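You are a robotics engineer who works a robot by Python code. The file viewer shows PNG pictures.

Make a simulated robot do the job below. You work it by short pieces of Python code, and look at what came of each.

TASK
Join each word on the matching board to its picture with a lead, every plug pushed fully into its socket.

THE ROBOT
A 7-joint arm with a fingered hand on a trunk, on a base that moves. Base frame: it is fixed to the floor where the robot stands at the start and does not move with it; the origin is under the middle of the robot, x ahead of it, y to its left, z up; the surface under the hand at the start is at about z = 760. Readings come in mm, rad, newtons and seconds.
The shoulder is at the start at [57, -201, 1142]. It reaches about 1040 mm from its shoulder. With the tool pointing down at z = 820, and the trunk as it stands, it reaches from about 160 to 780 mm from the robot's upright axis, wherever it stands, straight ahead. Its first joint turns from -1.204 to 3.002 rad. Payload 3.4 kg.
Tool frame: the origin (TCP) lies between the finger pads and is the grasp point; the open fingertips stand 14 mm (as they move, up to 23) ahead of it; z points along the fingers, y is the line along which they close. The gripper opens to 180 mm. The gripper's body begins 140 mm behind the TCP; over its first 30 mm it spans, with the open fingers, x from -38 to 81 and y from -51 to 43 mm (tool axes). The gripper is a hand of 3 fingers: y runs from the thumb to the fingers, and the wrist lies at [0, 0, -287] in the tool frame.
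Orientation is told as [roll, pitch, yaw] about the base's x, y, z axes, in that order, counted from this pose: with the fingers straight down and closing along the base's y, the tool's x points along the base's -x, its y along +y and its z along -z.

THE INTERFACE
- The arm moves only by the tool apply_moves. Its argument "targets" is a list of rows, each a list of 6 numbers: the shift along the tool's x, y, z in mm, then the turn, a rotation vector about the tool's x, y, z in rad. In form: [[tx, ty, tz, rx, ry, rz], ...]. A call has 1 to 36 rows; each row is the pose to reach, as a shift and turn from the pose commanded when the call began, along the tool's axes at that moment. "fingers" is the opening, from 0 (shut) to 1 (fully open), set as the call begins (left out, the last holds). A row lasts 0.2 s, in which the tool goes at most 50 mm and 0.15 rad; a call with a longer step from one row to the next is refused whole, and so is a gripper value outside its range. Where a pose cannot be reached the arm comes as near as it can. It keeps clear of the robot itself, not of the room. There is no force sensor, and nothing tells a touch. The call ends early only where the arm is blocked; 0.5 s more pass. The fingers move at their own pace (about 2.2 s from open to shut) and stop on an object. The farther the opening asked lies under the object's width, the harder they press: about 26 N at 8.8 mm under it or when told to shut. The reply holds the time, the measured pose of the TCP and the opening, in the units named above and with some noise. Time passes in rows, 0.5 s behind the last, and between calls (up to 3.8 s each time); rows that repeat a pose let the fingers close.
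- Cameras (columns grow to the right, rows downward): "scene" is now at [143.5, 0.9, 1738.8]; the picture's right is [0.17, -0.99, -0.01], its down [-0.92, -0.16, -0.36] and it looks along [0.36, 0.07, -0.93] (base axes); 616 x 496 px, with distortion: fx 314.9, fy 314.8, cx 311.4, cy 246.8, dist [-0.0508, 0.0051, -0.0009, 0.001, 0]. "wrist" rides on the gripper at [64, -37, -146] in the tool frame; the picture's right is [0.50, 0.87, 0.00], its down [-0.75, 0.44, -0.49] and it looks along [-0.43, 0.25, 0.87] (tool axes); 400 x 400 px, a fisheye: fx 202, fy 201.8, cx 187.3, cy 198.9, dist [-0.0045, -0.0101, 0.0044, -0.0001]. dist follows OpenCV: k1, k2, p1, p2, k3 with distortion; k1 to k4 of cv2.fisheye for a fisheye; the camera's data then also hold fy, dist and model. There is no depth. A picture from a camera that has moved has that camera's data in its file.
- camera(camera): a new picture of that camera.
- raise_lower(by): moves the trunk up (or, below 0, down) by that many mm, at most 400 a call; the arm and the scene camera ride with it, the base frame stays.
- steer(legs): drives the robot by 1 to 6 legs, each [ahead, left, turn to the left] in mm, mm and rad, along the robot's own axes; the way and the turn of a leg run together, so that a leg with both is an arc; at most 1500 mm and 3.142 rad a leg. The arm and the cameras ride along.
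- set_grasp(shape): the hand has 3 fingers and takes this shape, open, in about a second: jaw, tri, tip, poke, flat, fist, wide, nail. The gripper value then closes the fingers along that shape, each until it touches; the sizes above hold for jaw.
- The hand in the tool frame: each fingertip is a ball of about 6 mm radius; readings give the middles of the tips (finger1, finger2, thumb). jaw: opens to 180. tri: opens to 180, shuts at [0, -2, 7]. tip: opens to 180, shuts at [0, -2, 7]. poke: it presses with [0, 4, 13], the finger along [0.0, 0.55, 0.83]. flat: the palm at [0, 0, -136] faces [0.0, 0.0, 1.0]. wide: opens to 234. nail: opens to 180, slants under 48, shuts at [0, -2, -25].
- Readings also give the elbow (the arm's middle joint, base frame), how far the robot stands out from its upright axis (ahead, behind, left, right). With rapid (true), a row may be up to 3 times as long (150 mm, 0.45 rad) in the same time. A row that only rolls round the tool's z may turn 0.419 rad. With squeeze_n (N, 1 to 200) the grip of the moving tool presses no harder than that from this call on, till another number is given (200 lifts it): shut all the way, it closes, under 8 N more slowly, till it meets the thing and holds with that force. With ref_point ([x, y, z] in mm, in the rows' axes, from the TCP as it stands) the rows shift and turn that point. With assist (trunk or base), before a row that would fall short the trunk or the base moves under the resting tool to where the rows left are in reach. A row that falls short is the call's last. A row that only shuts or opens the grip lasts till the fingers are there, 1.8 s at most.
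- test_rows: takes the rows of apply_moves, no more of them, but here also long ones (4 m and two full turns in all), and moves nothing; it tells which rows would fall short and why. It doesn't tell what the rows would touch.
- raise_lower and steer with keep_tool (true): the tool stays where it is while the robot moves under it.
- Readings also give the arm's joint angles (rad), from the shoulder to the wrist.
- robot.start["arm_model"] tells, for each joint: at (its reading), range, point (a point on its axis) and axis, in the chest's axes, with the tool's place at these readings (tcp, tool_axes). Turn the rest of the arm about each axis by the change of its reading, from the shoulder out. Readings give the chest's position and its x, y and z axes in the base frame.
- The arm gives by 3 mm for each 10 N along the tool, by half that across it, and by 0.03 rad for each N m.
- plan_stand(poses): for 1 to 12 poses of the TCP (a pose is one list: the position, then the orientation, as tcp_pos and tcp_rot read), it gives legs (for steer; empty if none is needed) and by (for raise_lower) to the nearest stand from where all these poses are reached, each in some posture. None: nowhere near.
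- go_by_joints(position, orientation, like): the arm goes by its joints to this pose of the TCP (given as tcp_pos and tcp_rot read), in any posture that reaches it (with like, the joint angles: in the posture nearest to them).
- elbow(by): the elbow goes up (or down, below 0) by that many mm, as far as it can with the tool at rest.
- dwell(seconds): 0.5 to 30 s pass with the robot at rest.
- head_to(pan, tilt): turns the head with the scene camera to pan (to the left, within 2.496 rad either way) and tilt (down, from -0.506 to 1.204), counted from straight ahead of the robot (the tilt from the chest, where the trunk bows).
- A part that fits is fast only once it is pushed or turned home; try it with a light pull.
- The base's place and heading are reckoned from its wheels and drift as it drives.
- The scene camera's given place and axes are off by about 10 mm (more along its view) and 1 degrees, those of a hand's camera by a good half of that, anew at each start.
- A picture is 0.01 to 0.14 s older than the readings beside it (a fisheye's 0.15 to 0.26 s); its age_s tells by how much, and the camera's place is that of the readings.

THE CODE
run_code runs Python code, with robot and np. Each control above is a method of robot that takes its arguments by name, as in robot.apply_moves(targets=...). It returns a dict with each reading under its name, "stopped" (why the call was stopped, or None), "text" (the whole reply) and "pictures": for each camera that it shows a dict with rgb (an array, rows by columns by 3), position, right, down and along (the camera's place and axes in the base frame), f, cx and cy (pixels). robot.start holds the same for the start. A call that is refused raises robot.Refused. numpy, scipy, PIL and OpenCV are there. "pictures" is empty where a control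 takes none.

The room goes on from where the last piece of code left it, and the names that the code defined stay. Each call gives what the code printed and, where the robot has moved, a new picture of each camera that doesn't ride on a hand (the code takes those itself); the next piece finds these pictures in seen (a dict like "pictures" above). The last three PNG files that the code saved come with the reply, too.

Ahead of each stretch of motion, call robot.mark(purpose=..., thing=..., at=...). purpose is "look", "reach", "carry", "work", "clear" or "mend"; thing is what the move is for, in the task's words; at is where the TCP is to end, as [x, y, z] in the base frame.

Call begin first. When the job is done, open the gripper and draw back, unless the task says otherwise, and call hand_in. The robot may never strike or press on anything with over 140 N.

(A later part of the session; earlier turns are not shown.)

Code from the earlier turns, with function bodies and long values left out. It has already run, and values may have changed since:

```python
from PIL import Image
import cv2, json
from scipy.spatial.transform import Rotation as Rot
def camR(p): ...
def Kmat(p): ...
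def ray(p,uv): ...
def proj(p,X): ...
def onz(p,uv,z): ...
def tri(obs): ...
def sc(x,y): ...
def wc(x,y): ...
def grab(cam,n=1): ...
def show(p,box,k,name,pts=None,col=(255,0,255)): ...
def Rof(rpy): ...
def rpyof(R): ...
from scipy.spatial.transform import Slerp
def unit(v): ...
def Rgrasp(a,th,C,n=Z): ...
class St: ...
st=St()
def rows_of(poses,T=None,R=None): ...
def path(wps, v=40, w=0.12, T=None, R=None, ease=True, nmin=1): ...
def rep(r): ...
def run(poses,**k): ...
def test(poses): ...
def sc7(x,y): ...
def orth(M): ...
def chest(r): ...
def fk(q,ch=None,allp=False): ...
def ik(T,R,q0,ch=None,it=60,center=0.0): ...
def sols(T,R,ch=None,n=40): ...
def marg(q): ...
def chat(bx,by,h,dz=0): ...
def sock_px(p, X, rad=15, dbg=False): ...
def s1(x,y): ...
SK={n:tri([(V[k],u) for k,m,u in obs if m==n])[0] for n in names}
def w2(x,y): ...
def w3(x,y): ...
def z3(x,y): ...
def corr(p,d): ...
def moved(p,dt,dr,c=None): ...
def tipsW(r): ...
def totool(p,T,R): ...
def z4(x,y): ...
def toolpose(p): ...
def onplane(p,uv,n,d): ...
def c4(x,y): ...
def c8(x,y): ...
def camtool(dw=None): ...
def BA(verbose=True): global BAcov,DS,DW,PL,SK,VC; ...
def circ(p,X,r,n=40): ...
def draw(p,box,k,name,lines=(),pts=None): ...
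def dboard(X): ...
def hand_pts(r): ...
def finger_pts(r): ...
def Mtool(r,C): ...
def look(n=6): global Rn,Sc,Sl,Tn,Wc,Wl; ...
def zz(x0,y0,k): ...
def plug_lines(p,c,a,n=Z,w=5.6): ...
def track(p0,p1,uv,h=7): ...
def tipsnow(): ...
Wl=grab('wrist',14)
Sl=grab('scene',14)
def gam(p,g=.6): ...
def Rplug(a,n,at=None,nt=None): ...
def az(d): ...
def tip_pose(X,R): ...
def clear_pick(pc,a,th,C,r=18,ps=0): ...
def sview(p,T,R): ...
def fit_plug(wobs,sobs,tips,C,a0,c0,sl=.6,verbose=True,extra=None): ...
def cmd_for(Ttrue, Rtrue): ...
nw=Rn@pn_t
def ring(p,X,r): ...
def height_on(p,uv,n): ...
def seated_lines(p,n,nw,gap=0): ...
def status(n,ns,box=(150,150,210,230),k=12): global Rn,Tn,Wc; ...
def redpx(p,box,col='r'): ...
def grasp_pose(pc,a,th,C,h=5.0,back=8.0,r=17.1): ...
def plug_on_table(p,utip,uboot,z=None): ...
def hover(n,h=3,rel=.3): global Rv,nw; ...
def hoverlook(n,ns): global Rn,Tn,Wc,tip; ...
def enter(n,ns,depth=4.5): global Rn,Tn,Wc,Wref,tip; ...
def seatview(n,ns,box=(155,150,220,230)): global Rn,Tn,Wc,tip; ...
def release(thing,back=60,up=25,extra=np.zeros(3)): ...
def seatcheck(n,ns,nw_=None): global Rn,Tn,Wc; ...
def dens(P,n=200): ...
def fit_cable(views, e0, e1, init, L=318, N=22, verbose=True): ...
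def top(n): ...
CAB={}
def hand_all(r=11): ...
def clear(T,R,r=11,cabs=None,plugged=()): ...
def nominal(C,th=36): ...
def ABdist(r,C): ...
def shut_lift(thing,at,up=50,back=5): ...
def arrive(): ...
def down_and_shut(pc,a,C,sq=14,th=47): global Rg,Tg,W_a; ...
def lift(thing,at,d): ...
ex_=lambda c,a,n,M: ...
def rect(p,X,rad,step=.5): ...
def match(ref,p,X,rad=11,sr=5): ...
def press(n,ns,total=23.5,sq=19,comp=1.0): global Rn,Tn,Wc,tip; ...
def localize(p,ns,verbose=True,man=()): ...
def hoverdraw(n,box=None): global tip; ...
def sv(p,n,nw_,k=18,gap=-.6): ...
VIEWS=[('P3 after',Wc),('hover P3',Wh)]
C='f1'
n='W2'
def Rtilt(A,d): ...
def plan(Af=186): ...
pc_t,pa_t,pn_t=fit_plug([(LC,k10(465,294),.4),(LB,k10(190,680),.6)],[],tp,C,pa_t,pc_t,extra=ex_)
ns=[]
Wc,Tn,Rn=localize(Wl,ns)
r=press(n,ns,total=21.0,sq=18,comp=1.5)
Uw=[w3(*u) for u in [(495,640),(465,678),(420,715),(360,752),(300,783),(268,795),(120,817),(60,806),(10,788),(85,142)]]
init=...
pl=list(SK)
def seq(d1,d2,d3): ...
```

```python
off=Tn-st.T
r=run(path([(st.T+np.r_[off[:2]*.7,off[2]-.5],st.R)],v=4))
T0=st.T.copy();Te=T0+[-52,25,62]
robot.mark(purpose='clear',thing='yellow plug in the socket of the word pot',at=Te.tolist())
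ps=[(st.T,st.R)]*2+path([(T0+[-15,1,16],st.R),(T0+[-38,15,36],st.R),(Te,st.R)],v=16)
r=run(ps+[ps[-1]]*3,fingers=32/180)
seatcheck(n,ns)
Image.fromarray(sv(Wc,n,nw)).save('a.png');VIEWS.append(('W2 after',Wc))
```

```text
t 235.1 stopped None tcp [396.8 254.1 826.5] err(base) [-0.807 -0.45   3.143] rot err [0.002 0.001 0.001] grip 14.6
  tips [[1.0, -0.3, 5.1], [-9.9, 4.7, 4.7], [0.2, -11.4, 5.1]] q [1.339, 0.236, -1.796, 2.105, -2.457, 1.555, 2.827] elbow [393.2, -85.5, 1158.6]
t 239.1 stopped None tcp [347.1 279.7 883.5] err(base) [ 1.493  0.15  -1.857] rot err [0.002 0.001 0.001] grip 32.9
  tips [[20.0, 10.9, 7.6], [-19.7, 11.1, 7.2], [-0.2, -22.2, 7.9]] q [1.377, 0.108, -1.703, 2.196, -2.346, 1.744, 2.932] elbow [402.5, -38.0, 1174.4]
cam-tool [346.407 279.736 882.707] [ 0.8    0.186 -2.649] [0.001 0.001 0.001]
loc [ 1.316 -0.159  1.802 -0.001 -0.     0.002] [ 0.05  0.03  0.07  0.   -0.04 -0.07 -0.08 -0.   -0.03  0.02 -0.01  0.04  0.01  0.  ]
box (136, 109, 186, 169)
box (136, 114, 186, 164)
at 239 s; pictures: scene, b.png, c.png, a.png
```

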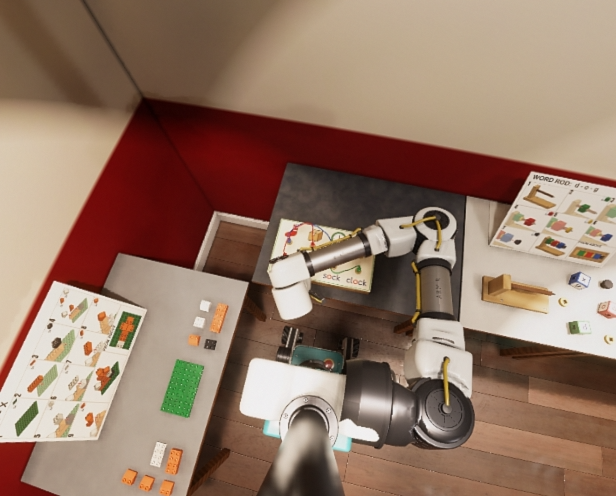

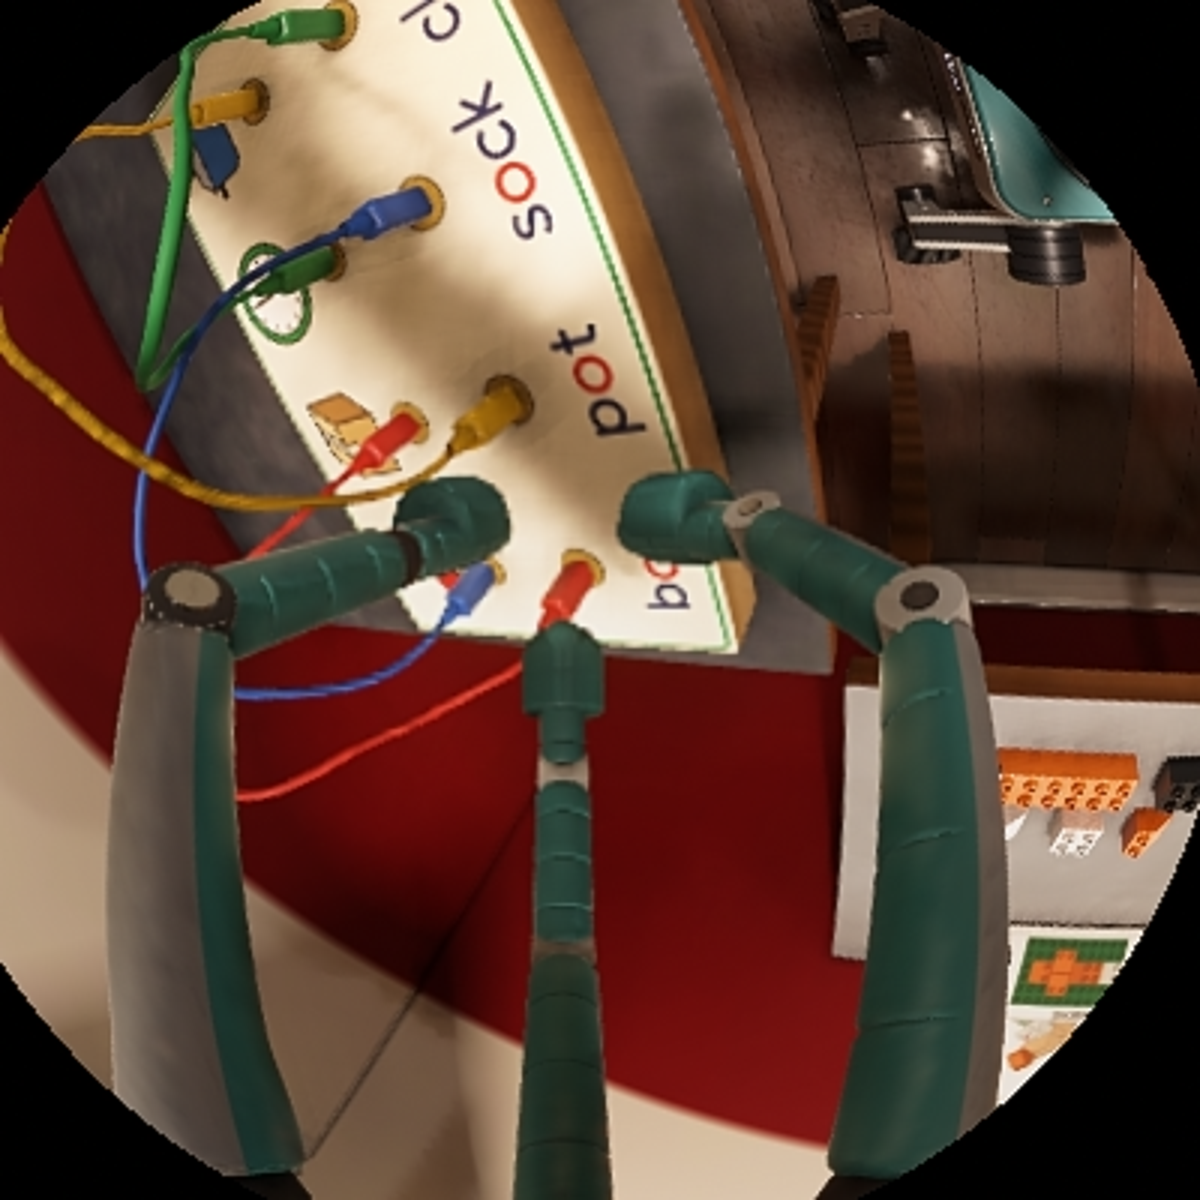

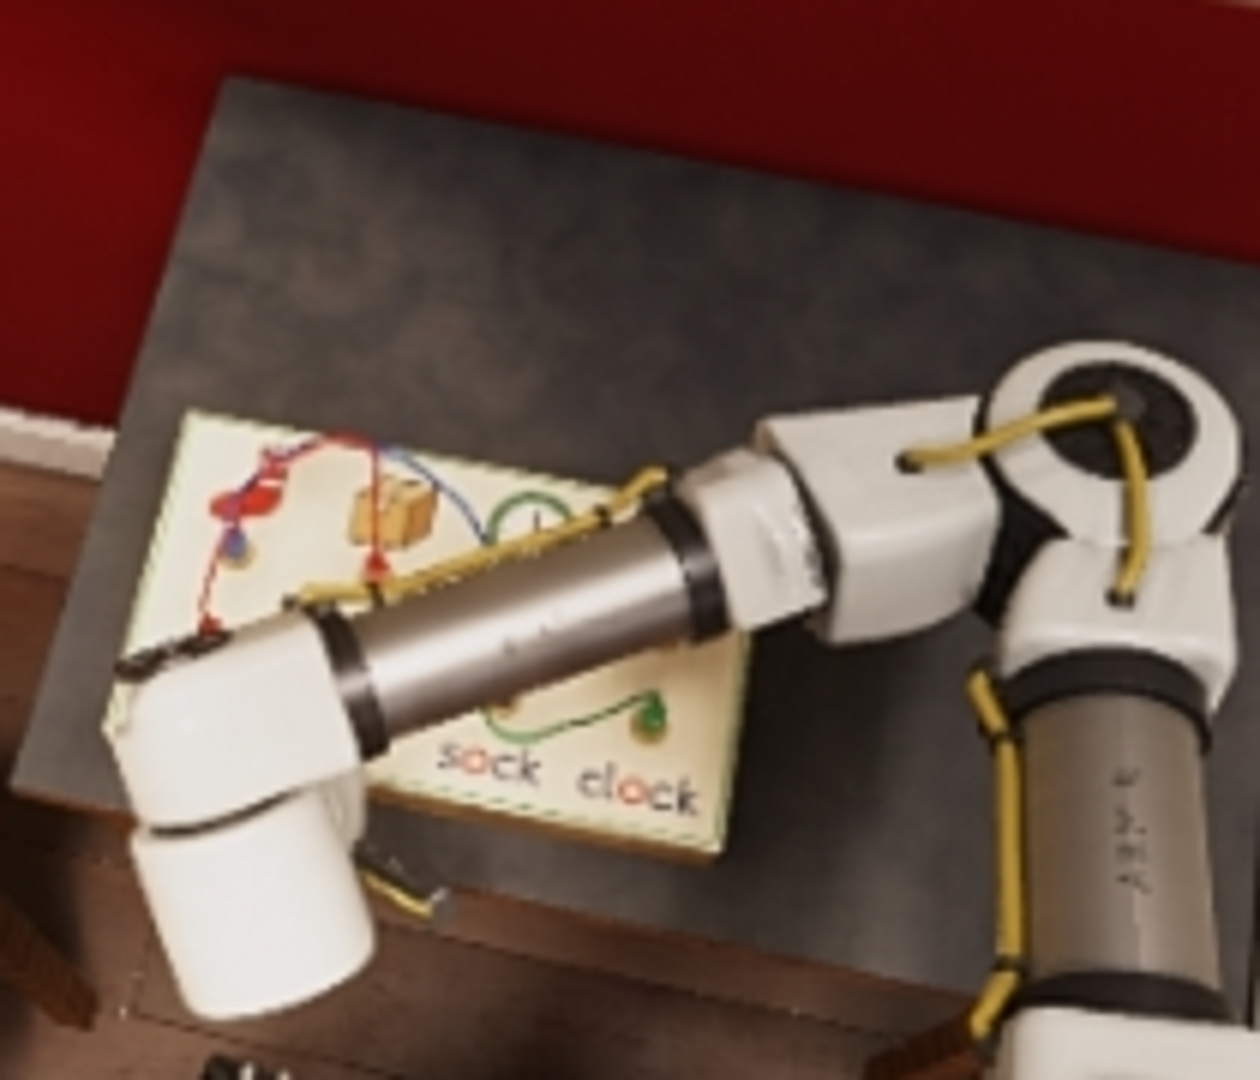

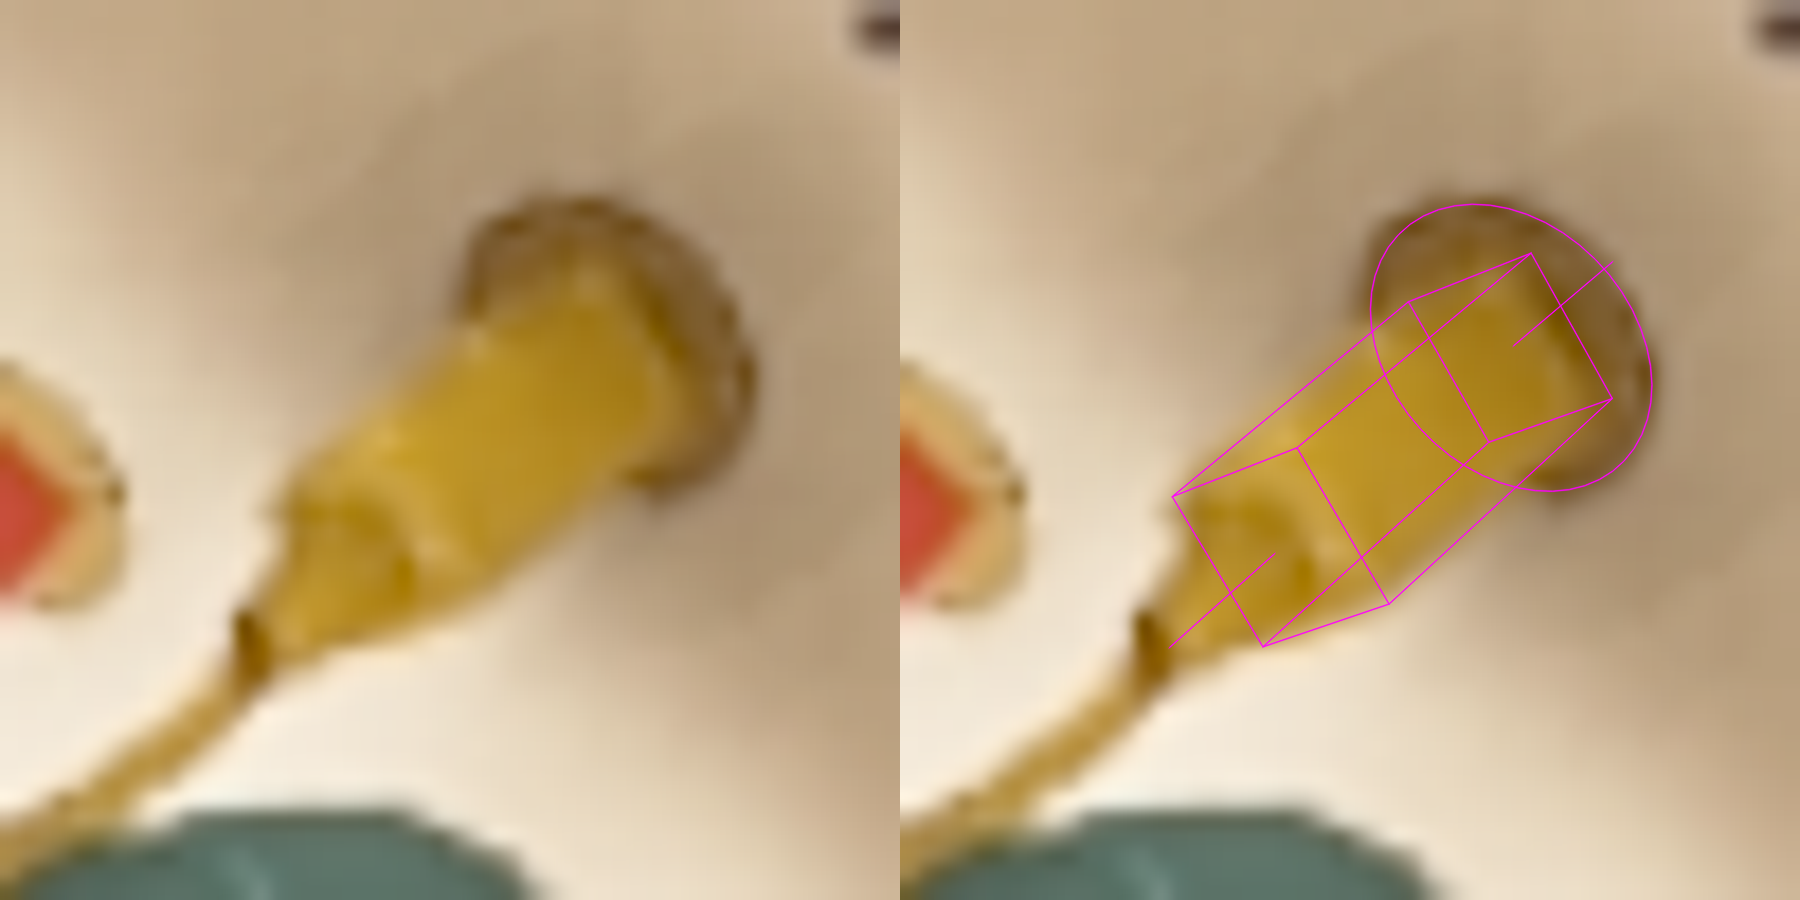

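```python
AZ={'W1':205,'W2':186,'W3':200,'W4':242,'P1':-30,'P2':-30,'P3':-40,'P4':-25}
def tile(p,n_,k=12,h=19):
    u=proj(p,SK[n_]+[0,0,18]);box=(int(u[0])-h,int(u[1])-h,int(u[0])+h,int(u[1])+h)
    A=draw(gam(p),box,k,None);B=draw(gam(p),box,k,None,seated_lines(p,n_,az(AZ[n_]),-.6)+[ring(p,SK[n_],10.7)])
    cv2.putText(A,n_,(5,25),0,.8,(0,0,0),2);return np.vstack([A,B])
Image.fromarray(np.hstack([tile(Wc,k_) for k_ in ('W1','W2','W3','W4')])).save('a.png')
Image.fromarray(np.hstack([tile(Wc,k_) for k_ in ('P1','P2','P3','P4')])).save('b.png')
```

```text
at 239 s; pictures: a.png, b.png
```

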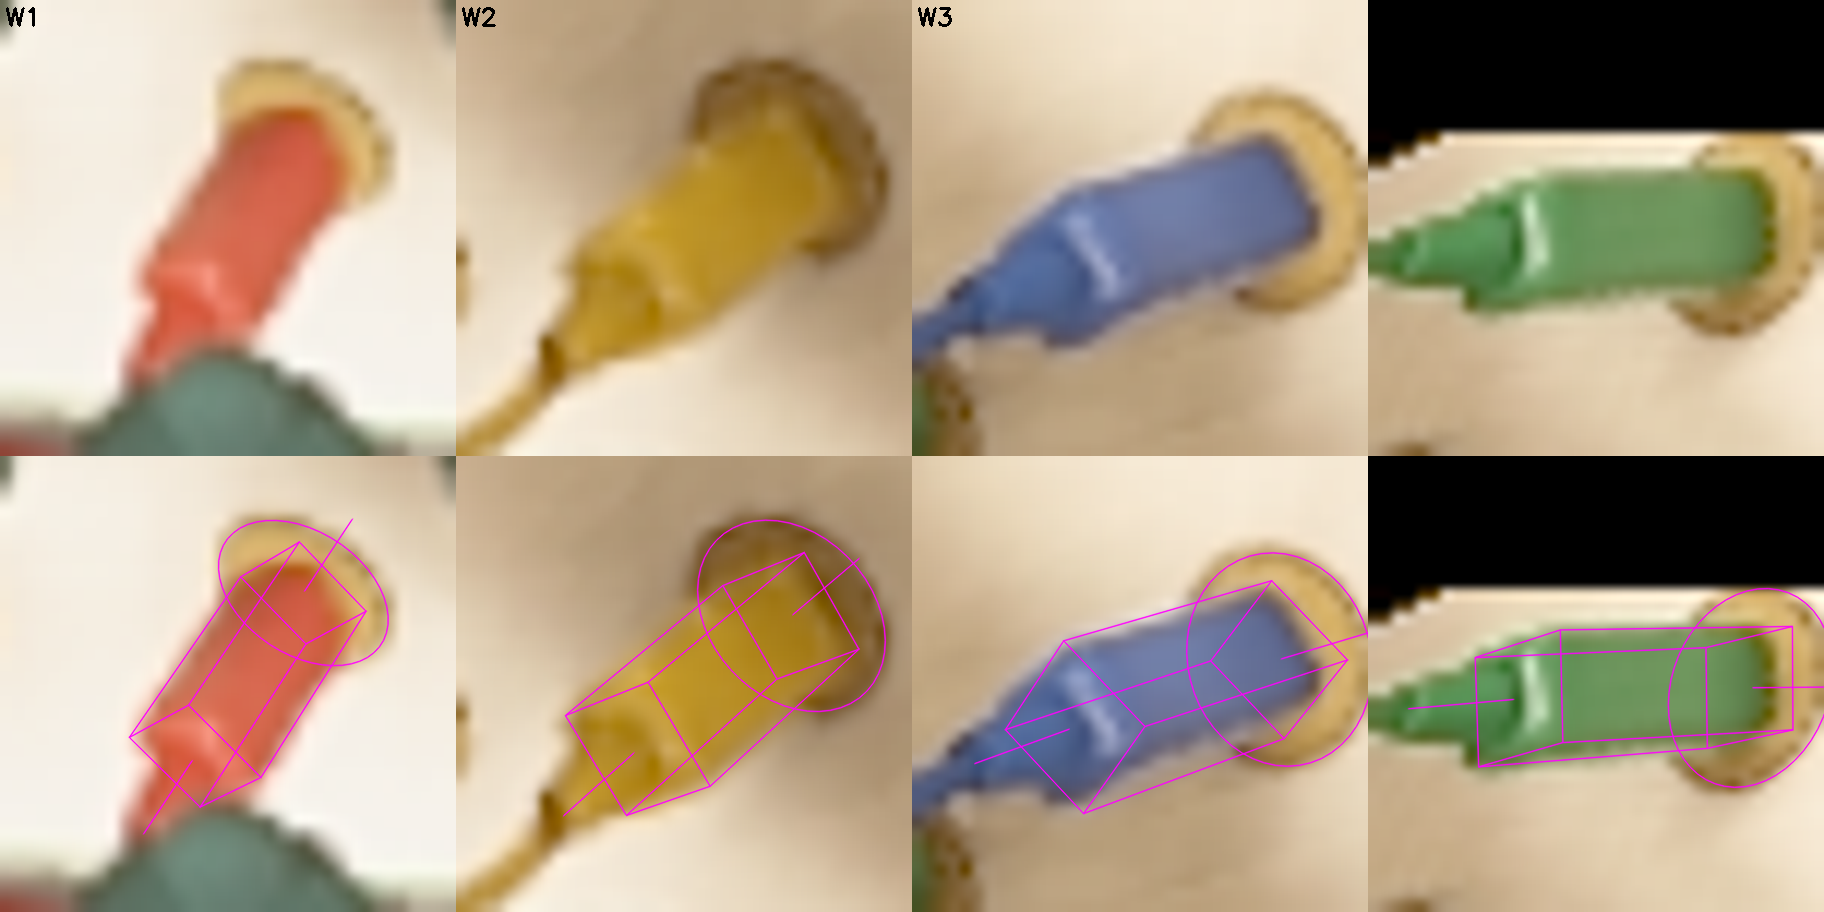

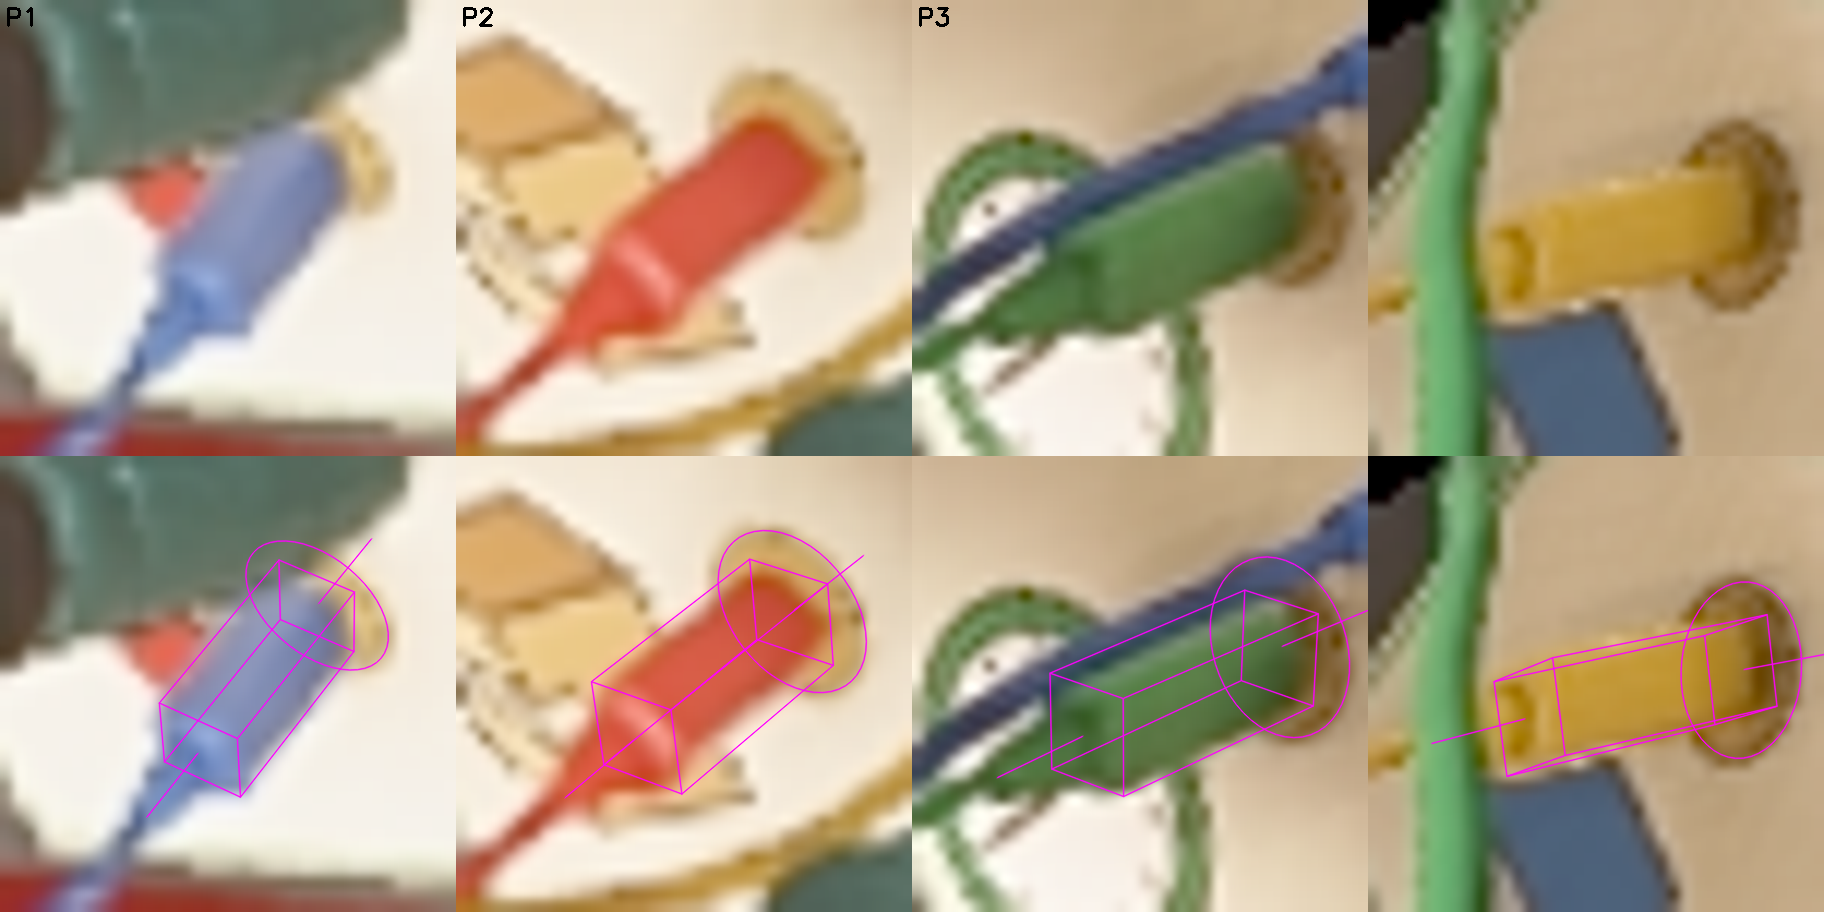

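```python
Rf=Rtilt(205,62);sl_=Slerp([0,1],Rot.from_matrix(np.array([st.R,Rf])))
Te=np.array([335,250,1080.])
psA=path([(np.array([335,285,950.]),sl_(.25).as_matrix()),(Te,Rf)],v=28,w=.1)
cl=[min(clear(T,R,min(45,22+6*i),plugged=pl).values()) for i,(T,R) in enumerate(psA)];print(cl)
t=test(psA)
if 'every row' in t['text'] and min(cl)>20:
    robot.mark(purpose='clear',thing='matching board and its leads',at=Te.tolist())
    r=run(psA+[psA[-1]]*2,fingers=70/180);look(8)
    show(Wl,(0,0,400,400),3,'b.png');show(Sl,(250,150,460,330),6,'c.png')
```

```text
[42, 49, 57, 64, 75, 90, 106, 122, 130]
every row is in reach
fingertips at the last pose, as now bent (base frame): [[315.0, 239.0, 1072.0], [336.0, 273.0, 1074.0], [354.0, 238.0, 1072.0]]
t 241.3 stopped None tcp [ 337.5  249.4 1081.8] err(base) [ 2.5 -0.6  1.8] rot err [ 0.003 -0.001  0.001] grip 69.2
  tips [[35.9, 20.8, 6.4], [-36.2, 20.6, 7.2], [-0.1, -40.1, 8.1]] q [1.682, 0.284, -1.351, 1.948, -1.424, 1.71, 2.234] elbow [406.2, -107.2, 1298.9]
cam-tool [ 336.652  248.983 1081.474] [ 1.652 -1.017  1.474] [0.003 0.    0.001]
at 241 s; pictures: scene, b.png, c.png
```

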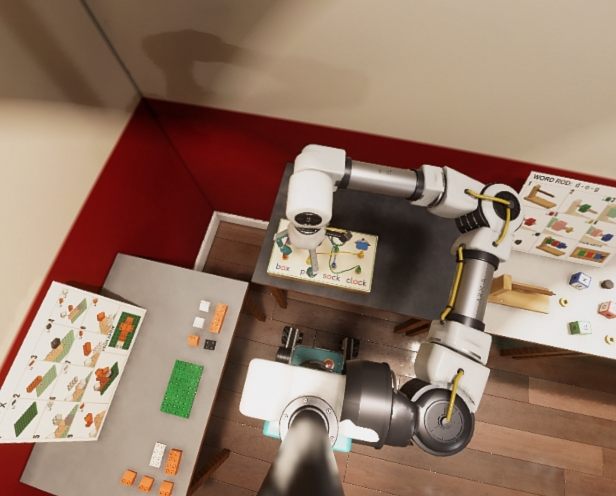

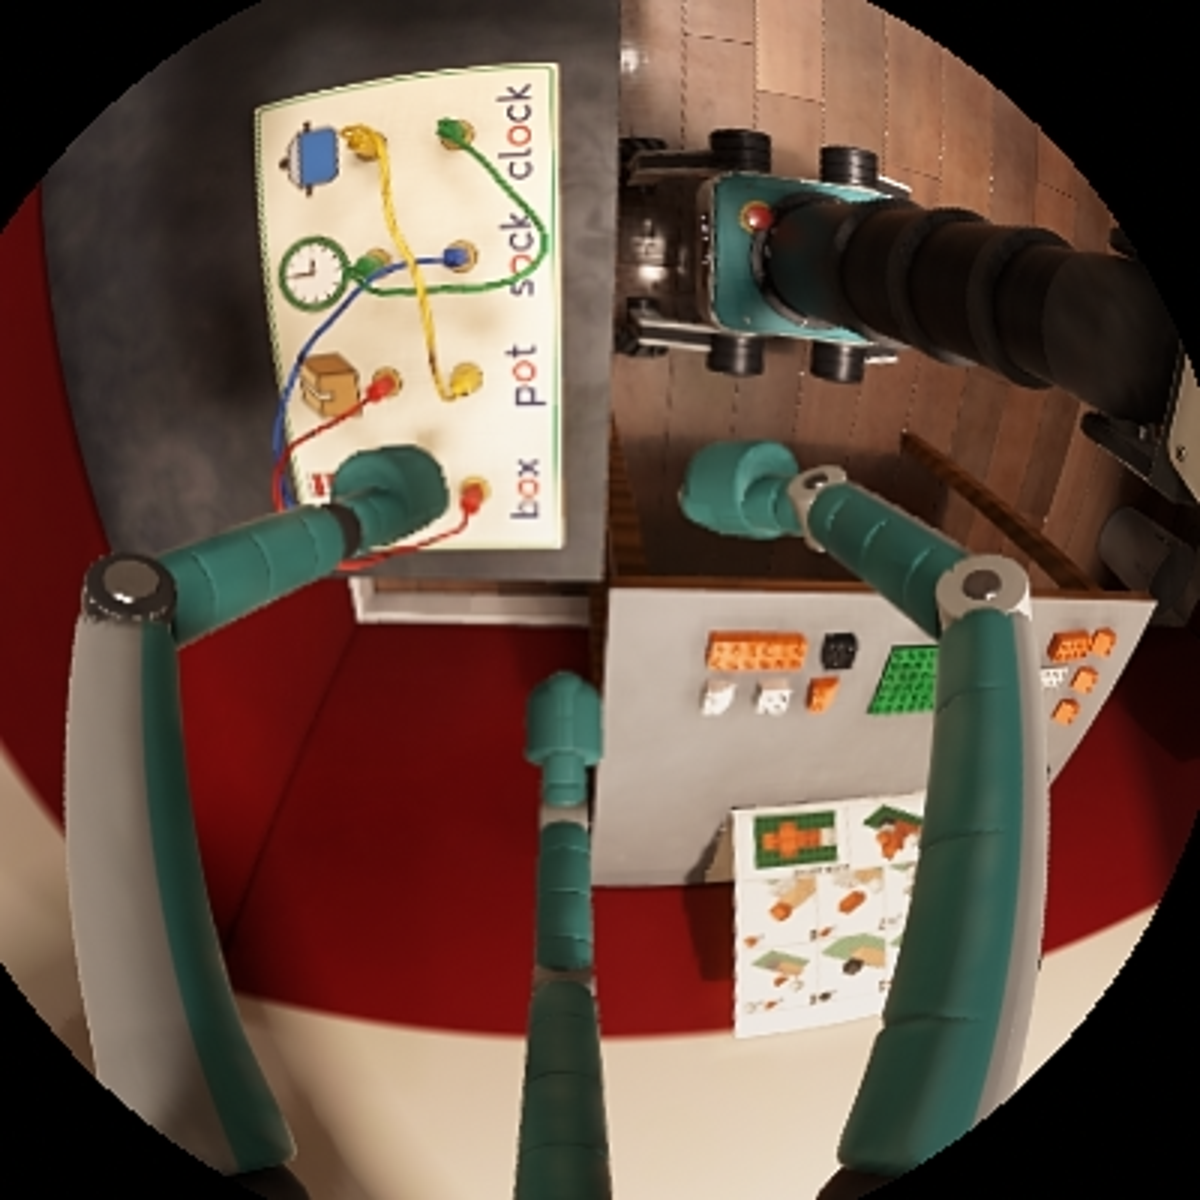

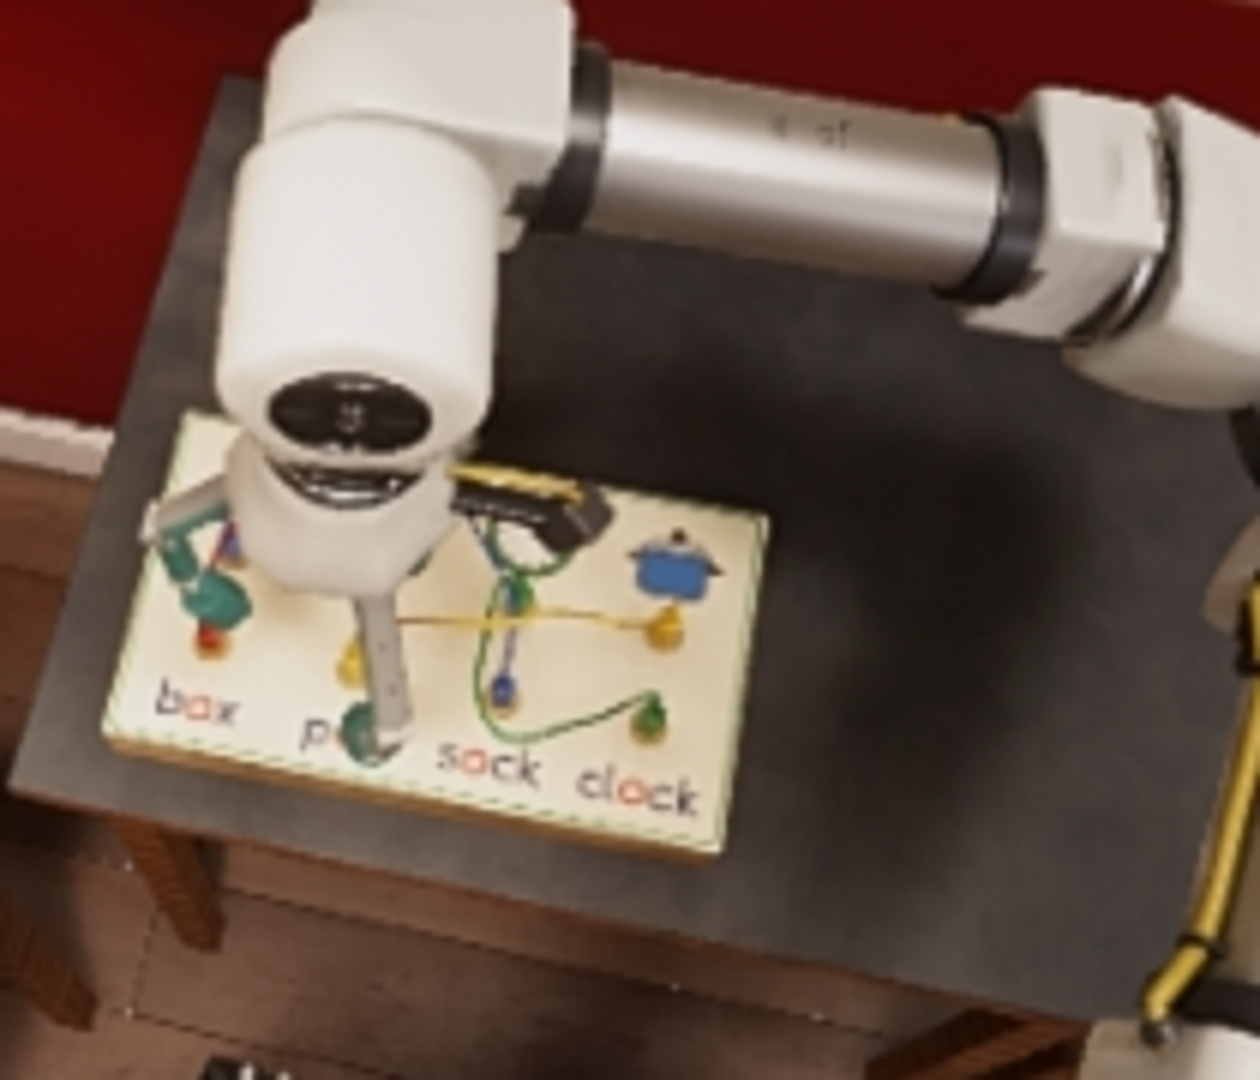

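Request:
hand_in()

```text
Handed in.
```

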